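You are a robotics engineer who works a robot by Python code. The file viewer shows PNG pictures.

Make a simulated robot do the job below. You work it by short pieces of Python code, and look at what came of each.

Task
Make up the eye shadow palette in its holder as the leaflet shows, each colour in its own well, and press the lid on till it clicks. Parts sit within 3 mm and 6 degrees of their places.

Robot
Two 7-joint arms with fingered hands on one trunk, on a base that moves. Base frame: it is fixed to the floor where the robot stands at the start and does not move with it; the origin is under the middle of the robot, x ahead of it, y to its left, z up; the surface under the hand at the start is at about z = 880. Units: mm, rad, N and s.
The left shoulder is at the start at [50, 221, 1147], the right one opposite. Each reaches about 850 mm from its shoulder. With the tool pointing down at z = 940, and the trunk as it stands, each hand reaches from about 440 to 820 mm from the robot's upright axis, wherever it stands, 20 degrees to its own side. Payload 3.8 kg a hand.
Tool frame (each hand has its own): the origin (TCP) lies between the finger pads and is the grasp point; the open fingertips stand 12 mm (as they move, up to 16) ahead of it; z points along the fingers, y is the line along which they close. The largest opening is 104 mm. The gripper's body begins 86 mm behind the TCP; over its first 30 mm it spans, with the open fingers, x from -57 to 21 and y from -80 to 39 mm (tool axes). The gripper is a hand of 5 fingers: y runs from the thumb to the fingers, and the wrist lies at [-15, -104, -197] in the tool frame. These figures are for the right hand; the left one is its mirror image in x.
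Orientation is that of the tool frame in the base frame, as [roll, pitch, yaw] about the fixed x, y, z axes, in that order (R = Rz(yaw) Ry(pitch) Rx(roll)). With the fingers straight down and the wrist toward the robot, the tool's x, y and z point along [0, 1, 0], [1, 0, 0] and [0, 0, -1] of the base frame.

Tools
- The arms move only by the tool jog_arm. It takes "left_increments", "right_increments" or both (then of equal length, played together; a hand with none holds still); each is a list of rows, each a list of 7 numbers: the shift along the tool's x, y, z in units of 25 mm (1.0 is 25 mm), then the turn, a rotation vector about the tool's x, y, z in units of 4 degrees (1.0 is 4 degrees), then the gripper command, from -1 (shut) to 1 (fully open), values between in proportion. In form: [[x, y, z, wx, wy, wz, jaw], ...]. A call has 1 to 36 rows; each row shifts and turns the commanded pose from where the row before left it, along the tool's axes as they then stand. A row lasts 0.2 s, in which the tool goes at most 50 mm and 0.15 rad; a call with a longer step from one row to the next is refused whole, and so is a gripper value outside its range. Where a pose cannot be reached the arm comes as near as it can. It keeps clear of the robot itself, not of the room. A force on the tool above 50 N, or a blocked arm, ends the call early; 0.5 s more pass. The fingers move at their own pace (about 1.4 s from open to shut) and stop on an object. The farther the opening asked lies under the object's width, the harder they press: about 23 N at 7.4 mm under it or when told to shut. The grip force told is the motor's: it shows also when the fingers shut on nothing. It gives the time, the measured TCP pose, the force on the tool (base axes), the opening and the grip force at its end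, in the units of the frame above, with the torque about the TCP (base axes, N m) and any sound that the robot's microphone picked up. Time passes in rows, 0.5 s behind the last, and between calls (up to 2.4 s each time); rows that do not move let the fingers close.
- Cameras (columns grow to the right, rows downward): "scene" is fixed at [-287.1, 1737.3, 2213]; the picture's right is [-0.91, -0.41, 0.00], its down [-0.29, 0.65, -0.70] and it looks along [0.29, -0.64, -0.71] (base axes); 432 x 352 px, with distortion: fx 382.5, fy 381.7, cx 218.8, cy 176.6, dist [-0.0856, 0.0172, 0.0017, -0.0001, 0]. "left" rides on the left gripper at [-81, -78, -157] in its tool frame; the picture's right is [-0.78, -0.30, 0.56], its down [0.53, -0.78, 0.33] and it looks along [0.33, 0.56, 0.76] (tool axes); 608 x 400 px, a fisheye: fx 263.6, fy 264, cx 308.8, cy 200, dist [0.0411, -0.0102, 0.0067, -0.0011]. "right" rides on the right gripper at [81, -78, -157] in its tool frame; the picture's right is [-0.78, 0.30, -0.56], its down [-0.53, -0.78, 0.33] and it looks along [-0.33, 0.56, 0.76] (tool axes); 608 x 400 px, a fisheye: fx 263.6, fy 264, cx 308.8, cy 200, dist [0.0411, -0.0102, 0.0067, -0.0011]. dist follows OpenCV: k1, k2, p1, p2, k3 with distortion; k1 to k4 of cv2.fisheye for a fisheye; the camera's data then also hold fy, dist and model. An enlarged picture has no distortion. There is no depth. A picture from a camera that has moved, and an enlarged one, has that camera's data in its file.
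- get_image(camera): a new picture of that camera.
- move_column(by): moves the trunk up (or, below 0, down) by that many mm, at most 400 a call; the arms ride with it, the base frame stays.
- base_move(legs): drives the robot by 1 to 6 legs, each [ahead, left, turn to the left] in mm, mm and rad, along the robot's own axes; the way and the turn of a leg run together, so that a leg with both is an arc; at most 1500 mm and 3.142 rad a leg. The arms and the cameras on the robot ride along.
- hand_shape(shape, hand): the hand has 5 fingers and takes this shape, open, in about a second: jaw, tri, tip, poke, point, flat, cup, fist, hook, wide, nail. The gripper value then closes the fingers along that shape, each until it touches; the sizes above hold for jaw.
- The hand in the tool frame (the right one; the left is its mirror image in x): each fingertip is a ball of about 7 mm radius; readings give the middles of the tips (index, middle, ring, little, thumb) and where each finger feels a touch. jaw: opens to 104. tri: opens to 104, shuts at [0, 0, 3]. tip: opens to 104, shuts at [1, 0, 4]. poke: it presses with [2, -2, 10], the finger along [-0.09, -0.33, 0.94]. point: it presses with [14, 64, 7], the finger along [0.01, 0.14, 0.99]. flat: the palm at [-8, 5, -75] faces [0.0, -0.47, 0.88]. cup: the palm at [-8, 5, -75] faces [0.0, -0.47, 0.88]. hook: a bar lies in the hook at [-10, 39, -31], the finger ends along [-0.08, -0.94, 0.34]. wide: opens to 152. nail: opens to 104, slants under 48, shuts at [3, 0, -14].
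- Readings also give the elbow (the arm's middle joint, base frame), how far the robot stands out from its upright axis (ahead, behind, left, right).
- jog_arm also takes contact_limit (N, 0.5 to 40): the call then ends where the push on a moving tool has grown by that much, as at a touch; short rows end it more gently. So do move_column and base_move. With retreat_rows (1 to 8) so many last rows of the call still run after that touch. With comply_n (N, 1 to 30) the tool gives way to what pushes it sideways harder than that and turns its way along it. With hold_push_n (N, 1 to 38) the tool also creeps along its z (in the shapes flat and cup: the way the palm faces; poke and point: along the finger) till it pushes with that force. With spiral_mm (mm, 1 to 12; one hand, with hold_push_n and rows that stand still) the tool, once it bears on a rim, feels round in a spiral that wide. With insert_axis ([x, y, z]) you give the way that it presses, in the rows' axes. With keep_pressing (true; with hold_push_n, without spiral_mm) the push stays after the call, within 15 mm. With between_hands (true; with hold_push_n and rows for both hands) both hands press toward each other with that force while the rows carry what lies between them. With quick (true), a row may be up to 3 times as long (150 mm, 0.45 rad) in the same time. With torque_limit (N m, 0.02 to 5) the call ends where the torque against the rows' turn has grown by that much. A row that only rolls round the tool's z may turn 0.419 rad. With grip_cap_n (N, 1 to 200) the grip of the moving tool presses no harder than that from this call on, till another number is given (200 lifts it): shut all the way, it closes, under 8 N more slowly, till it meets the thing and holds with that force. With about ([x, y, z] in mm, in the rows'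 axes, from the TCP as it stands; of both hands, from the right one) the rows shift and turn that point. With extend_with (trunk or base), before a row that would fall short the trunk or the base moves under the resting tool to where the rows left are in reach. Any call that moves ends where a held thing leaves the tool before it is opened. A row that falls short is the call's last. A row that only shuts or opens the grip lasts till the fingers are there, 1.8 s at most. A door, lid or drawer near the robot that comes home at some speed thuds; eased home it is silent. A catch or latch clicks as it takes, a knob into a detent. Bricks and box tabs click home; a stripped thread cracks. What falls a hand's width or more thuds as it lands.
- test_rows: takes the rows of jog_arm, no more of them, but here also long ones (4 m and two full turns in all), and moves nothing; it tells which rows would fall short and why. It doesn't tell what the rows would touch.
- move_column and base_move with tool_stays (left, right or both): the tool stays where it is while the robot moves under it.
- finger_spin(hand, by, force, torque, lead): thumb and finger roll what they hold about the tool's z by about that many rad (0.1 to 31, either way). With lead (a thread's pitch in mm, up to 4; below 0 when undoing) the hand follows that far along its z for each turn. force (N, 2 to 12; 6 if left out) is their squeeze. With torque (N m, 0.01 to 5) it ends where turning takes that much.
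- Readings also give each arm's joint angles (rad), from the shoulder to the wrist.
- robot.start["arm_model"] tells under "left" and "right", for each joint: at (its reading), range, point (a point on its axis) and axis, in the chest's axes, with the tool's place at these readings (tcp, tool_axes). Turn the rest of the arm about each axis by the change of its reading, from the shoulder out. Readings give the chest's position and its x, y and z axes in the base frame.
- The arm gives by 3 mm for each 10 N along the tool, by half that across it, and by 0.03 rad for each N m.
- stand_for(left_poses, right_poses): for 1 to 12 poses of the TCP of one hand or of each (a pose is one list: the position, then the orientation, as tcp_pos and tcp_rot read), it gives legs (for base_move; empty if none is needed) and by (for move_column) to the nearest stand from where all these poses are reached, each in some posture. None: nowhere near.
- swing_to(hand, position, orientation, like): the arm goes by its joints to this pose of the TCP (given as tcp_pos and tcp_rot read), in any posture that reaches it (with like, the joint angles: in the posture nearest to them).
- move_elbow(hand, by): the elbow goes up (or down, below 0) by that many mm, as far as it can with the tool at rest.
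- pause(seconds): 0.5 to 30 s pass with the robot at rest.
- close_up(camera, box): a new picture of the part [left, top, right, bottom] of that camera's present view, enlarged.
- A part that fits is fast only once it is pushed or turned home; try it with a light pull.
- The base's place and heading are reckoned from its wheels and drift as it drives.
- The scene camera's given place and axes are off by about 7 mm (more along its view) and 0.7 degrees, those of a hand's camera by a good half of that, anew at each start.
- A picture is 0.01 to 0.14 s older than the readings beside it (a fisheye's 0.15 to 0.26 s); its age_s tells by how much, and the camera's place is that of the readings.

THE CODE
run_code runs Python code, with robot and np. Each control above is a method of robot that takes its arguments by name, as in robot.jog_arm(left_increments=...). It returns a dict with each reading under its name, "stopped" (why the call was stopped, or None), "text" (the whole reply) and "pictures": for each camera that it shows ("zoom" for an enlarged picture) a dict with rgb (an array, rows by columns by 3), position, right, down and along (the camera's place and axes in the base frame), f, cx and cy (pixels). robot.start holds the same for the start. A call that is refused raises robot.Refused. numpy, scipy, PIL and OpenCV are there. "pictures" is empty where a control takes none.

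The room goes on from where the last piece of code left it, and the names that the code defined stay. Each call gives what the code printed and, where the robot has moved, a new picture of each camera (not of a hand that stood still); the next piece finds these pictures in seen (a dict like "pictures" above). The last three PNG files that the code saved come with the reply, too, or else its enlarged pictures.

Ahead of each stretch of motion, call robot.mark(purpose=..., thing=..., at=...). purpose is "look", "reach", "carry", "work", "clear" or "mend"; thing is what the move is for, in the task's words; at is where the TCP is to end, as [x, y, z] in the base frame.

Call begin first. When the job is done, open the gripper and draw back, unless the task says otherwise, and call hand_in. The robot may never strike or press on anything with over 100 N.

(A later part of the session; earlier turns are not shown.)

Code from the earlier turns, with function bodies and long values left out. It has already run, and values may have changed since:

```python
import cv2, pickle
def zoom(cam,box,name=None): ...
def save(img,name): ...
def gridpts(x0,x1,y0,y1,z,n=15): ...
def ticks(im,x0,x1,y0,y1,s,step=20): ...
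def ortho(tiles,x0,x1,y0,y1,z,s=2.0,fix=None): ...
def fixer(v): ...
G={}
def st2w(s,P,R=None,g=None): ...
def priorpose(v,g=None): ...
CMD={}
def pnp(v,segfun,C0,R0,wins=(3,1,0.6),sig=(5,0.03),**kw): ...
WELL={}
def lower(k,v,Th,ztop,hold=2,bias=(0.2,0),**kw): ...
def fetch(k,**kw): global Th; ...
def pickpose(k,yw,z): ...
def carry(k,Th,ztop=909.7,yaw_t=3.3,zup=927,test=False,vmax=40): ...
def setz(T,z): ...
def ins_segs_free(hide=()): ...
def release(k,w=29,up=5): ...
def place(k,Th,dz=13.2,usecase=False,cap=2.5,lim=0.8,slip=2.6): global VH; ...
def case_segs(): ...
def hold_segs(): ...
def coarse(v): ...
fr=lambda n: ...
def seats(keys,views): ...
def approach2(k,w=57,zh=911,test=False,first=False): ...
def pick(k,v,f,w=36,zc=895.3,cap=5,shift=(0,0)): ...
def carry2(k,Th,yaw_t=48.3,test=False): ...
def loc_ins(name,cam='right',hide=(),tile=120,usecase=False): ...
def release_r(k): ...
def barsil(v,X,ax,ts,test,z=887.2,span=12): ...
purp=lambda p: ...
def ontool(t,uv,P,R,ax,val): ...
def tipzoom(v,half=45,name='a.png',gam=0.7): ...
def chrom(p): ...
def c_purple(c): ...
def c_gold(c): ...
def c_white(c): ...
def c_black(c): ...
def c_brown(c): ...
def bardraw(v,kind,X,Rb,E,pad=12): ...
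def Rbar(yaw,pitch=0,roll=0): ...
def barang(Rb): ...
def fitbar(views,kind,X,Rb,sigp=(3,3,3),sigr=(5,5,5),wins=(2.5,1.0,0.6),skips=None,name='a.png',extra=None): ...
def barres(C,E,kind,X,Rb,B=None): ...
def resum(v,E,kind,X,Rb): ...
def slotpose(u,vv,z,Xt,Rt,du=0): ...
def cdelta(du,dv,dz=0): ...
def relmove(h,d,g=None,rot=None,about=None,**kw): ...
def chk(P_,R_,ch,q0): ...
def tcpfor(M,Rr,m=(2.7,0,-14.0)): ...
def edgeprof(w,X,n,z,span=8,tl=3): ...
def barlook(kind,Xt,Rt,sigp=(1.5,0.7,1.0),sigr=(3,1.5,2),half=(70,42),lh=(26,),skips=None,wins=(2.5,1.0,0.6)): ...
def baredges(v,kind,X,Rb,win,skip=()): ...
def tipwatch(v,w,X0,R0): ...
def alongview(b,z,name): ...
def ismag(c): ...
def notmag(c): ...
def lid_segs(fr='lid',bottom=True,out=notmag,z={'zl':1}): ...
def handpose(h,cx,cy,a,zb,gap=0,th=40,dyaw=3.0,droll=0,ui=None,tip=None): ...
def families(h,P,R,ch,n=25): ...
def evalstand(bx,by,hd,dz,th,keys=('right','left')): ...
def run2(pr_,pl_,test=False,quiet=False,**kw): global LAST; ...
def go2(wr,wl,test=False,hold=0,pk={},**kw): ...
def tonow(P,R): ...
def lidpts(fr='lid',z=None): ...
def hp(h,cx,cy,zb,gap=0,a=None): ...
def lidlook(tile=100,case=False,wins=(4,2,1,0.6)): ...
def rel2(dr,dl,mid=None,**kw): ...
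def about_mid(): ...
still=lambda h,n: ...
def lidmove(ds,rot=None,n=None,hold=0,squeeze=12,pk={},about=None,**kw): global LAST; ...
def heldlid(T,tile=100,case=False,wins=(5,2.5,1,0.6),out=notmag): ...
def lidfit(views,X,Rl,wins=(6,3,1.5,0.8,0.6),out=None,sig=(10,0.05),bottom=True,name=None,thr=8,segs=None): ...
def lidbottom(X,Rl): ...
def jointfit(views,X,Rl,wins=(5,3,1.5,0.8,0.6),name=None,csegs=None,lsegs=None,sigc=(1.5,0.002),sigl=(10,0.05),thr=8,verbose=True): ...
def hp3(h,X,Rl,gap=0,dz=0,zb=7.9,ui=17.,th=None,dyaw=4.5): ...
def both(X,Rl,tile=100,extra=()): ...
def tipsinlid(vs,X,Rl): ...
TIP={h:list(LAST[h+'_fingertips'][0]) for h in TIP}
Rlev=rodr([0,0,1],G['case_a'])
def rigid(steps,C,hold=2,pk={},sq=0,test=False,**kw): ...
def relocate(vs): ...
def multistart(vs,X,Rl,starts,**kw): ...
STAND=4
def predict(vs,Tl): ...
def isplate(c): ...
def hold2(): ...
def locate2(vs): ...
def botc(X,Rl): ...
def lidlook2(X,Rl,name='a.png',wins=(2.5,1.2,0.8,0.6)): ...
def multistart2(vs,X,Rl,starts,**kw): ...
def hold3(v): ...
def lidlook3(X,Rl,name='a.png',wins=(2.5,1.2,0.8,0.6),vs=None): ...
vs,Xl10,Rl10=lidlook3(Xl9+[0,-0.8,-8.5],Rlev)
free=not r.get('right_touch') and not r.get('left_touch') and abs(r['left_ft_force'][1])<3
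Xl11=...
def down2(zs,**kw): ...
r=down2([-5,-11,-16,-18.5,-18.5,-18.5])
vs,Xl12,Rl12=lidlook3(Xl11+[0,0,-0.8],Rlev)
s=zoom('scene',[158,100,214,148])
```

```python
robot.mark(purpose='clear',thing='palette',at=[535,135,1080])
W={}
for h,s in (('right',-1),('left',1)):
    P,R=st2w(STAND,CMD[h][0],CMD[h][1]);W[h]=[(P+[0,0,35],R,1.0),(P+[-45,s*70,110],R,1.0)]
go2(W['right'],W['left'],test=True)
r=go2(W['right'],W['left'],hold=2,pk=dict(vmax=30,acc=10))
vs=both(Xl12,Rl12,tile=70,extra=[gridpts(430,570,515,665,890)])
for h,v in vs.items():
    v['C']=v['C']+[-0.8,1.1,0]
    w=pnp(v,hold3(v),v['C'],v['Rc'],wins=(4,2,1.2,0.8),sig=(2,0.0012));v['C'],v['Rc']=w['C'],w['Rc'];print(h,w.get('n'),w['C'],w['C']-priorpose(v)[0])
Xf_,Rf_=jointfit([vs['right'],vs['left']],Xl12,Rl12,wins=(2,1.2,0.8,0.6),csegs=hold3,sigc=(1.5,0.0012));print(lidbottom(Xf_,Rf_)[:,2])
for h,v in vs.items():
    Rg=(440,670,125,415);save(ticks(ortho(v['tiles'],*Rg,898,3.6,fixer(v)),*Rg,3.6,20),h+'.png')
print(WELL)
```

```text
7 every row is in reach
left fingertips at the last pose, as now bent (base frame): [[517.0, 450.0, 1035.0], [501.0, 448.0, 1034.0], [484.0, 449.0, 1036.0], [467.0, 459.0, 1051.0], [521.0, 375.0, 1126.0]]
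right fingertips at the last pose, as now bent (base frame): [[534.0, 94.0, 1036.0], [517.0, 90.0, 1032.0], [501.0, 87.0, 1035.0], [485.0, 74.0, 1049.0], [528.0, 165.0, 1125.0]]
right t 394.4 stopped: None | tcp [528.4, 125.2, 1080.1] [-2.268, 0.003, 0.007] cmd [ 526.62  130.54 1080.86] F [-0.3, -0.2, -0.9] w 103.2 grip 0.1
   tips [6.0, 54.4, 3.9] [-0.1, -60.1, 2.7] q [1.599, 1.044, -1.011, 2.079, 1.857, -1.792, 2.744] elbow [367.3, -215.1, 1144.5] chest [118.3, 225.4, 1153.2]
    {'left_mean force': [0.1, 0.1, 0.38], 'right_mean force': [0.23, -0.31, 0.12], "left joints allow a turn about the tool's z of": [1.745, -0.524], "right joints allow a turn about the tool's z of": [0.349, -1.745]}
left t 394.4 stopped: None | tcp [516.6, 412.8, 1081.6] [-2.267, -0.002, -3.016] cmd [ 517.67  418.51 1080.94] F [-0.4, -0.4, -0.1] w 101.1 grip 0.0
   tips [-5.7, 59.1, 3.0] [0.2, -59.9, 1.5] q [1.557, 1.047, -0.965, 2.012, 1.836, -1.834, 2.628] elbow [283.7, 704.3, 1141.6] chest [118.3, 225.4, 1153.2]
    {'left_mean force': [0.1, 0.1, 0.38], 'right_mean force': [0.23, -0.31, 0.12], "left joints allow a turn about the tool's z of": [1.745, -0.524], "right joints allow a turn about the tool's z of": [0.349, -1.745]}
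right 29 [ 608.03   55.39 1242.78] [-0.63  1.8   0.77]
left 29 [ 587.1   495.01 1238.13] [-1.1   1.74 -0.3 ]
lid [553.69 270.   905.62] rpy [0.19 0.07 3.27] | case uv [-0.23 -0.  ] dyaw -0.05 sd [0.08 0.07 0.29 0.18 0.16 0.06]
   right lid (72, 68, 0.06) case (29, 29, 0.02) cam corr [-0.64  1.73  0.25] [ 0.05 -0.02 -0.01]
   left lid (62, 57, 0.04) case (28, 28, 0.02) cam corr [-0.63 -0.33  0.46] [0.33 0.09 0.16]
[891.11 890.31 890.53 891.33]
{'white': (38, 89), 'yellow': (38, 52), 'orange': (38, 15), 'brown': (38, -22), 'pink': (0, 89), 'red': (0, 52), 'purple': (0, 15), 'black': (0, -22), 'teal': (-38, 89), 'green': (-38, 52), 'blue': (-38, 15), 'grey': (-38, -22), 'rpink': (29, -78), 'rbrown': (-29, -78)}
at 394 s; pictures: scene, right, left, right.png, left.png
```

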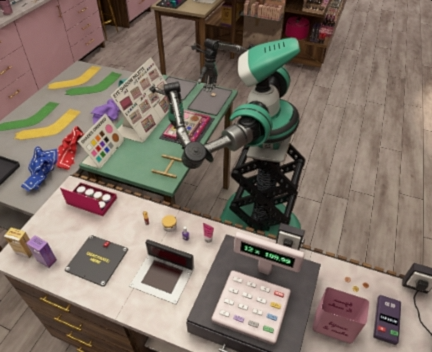

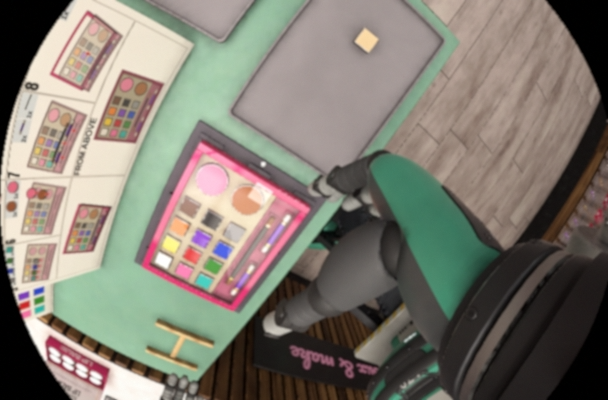

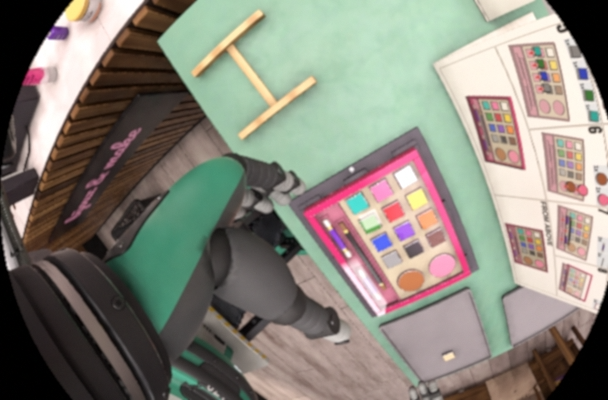

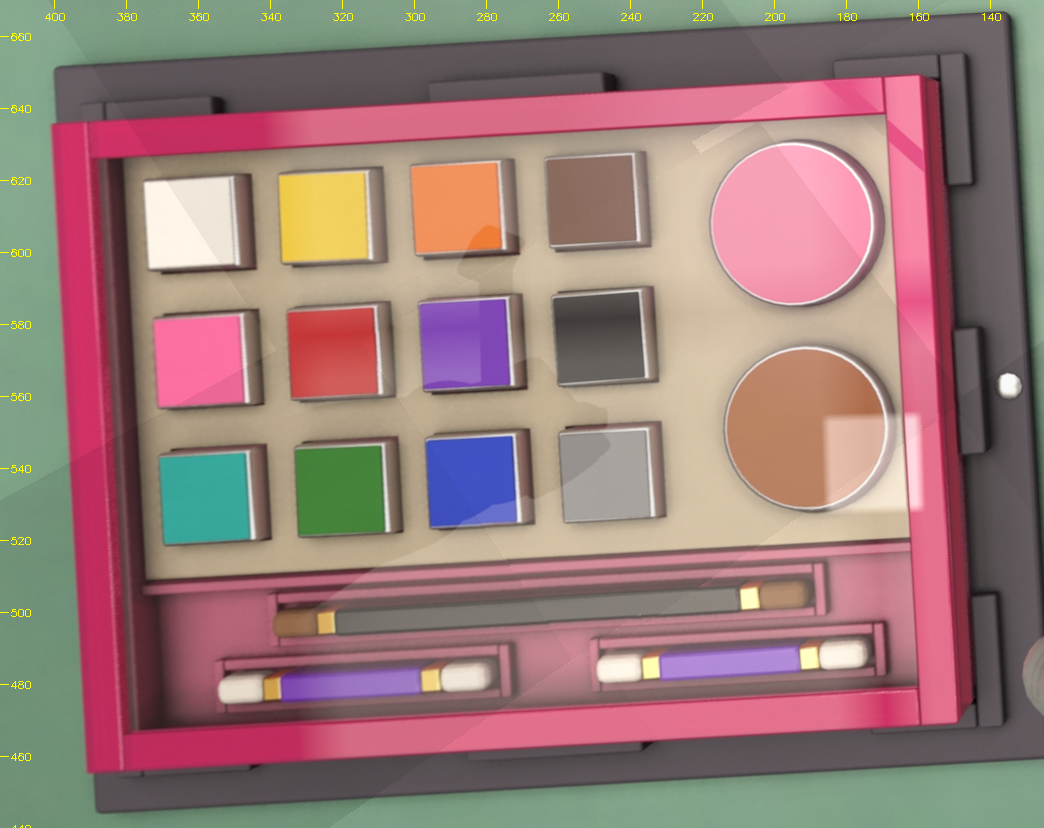

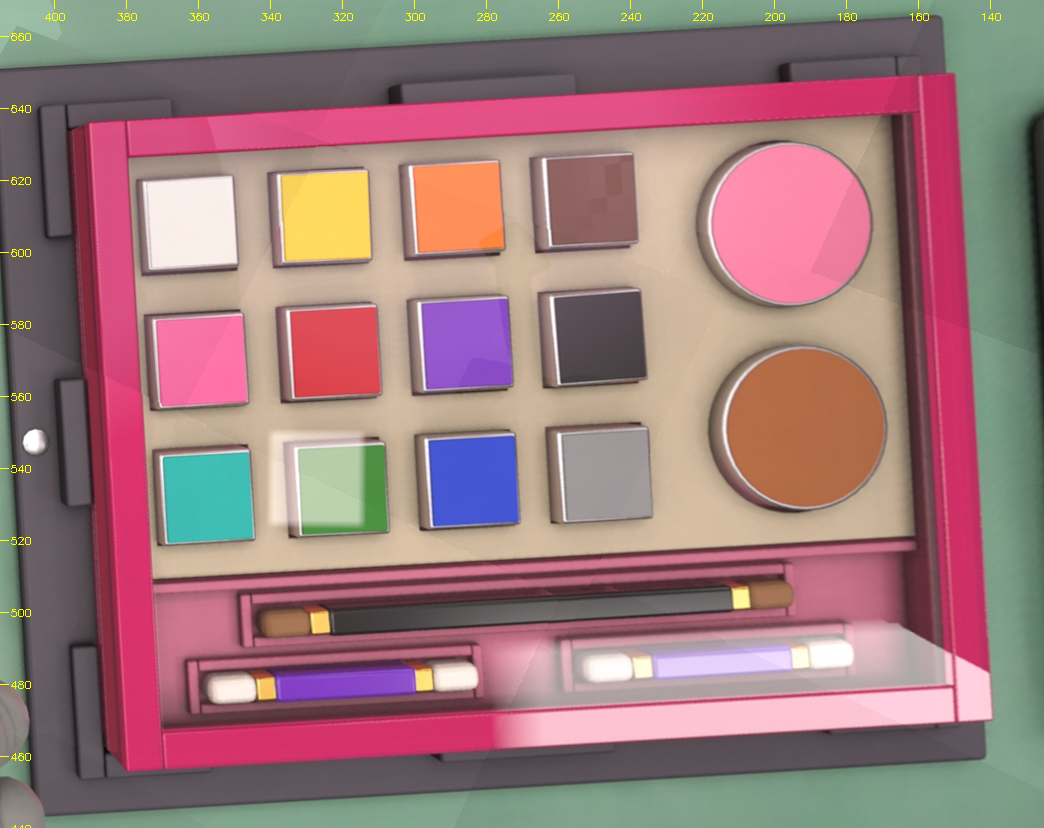

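```python
from PIL import Image
ims=[]
for c in ['scene','right','left']:
    r=robot.get_image(camera=c)
    p=r['pictures'][c]
    Image.fromarray(np.asarray(p['rgb']).astype(np.uint8)).resize((p['rgb'].shape[1]*2,p['rgb'].shape[0]*2),Image.LANCZOS).save(f'/tmp/final_{c}.png')
print(r['text'][:1500])
```

```text
taken
at 394 s; pictures: final_scene.png, final_right.png, final_left.png
```

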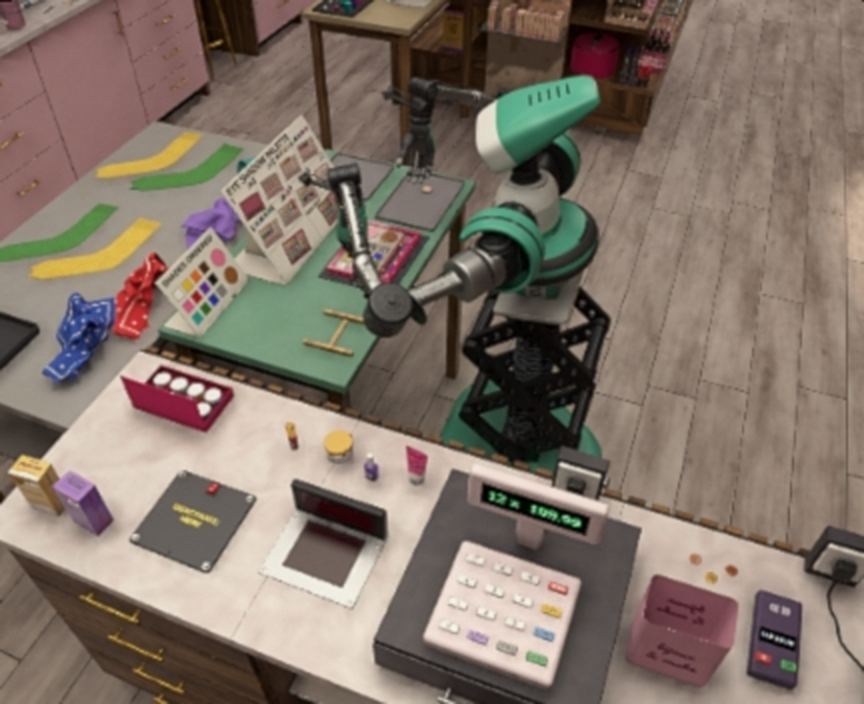

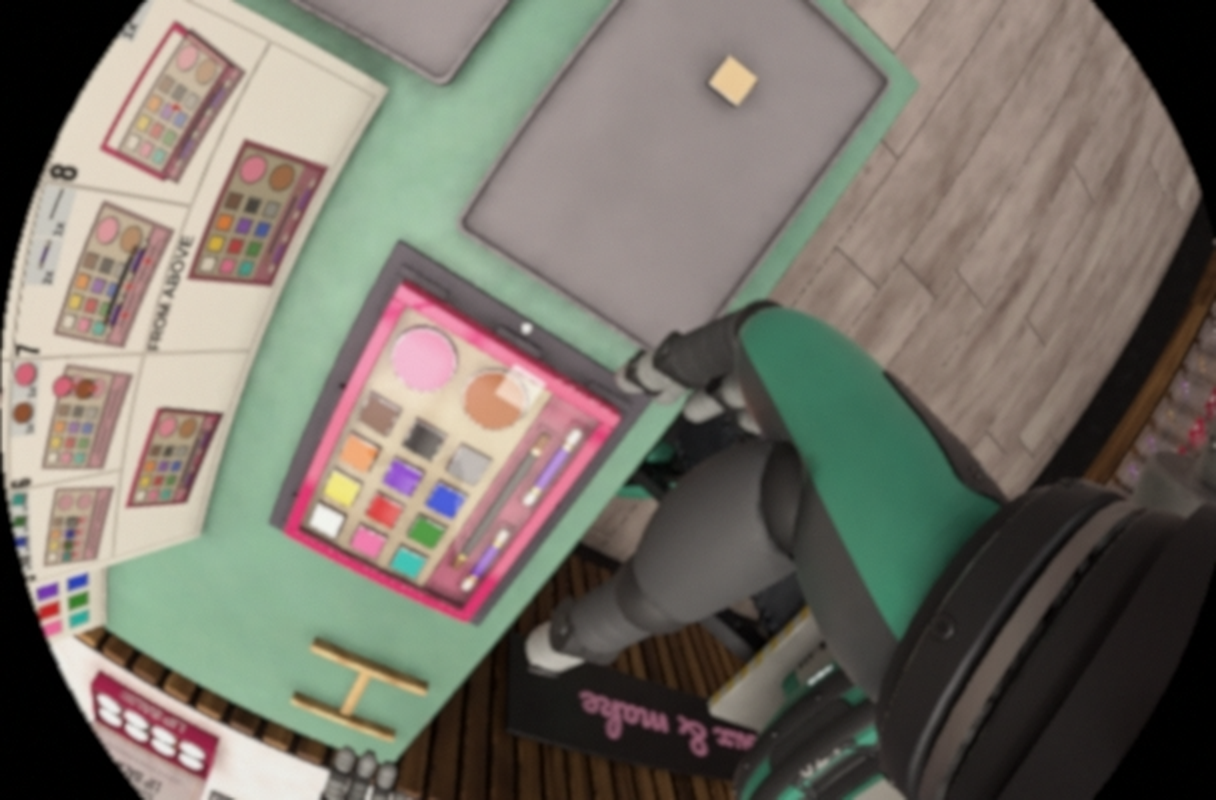

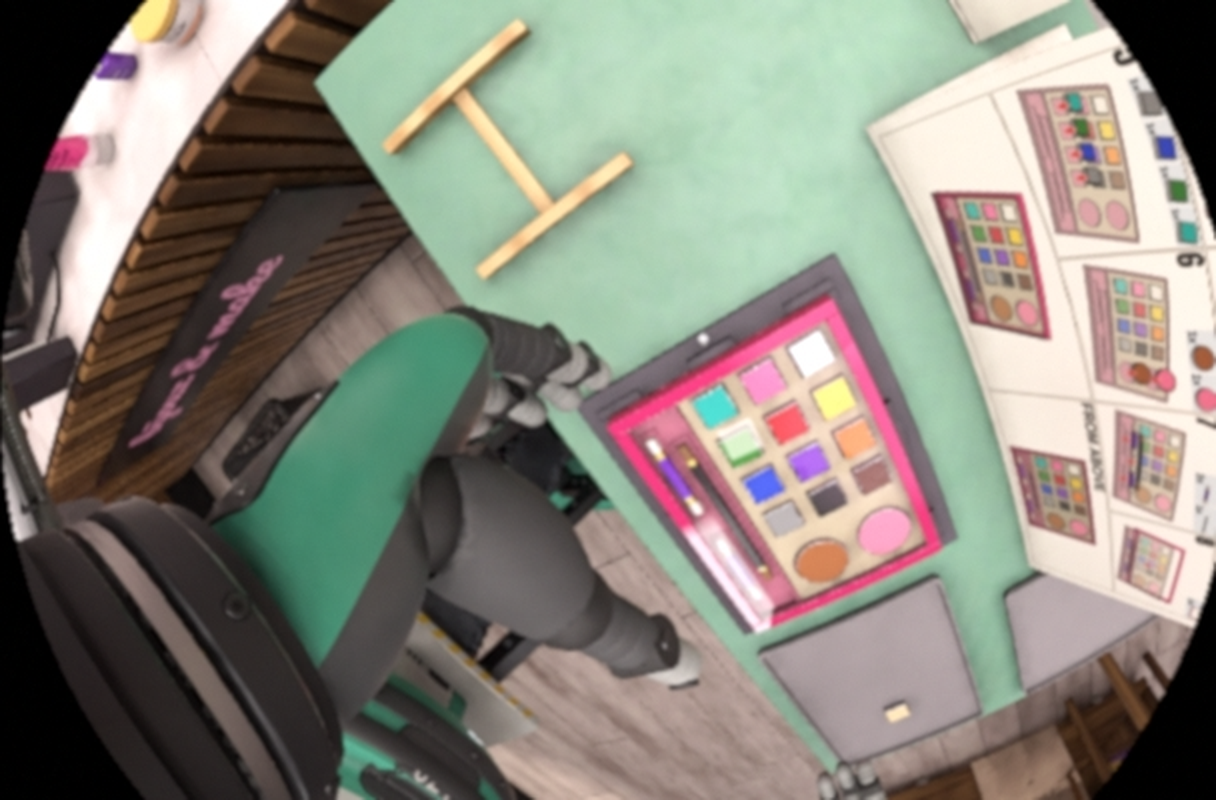

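Request:
hand_in()

```text
Handed in.
```

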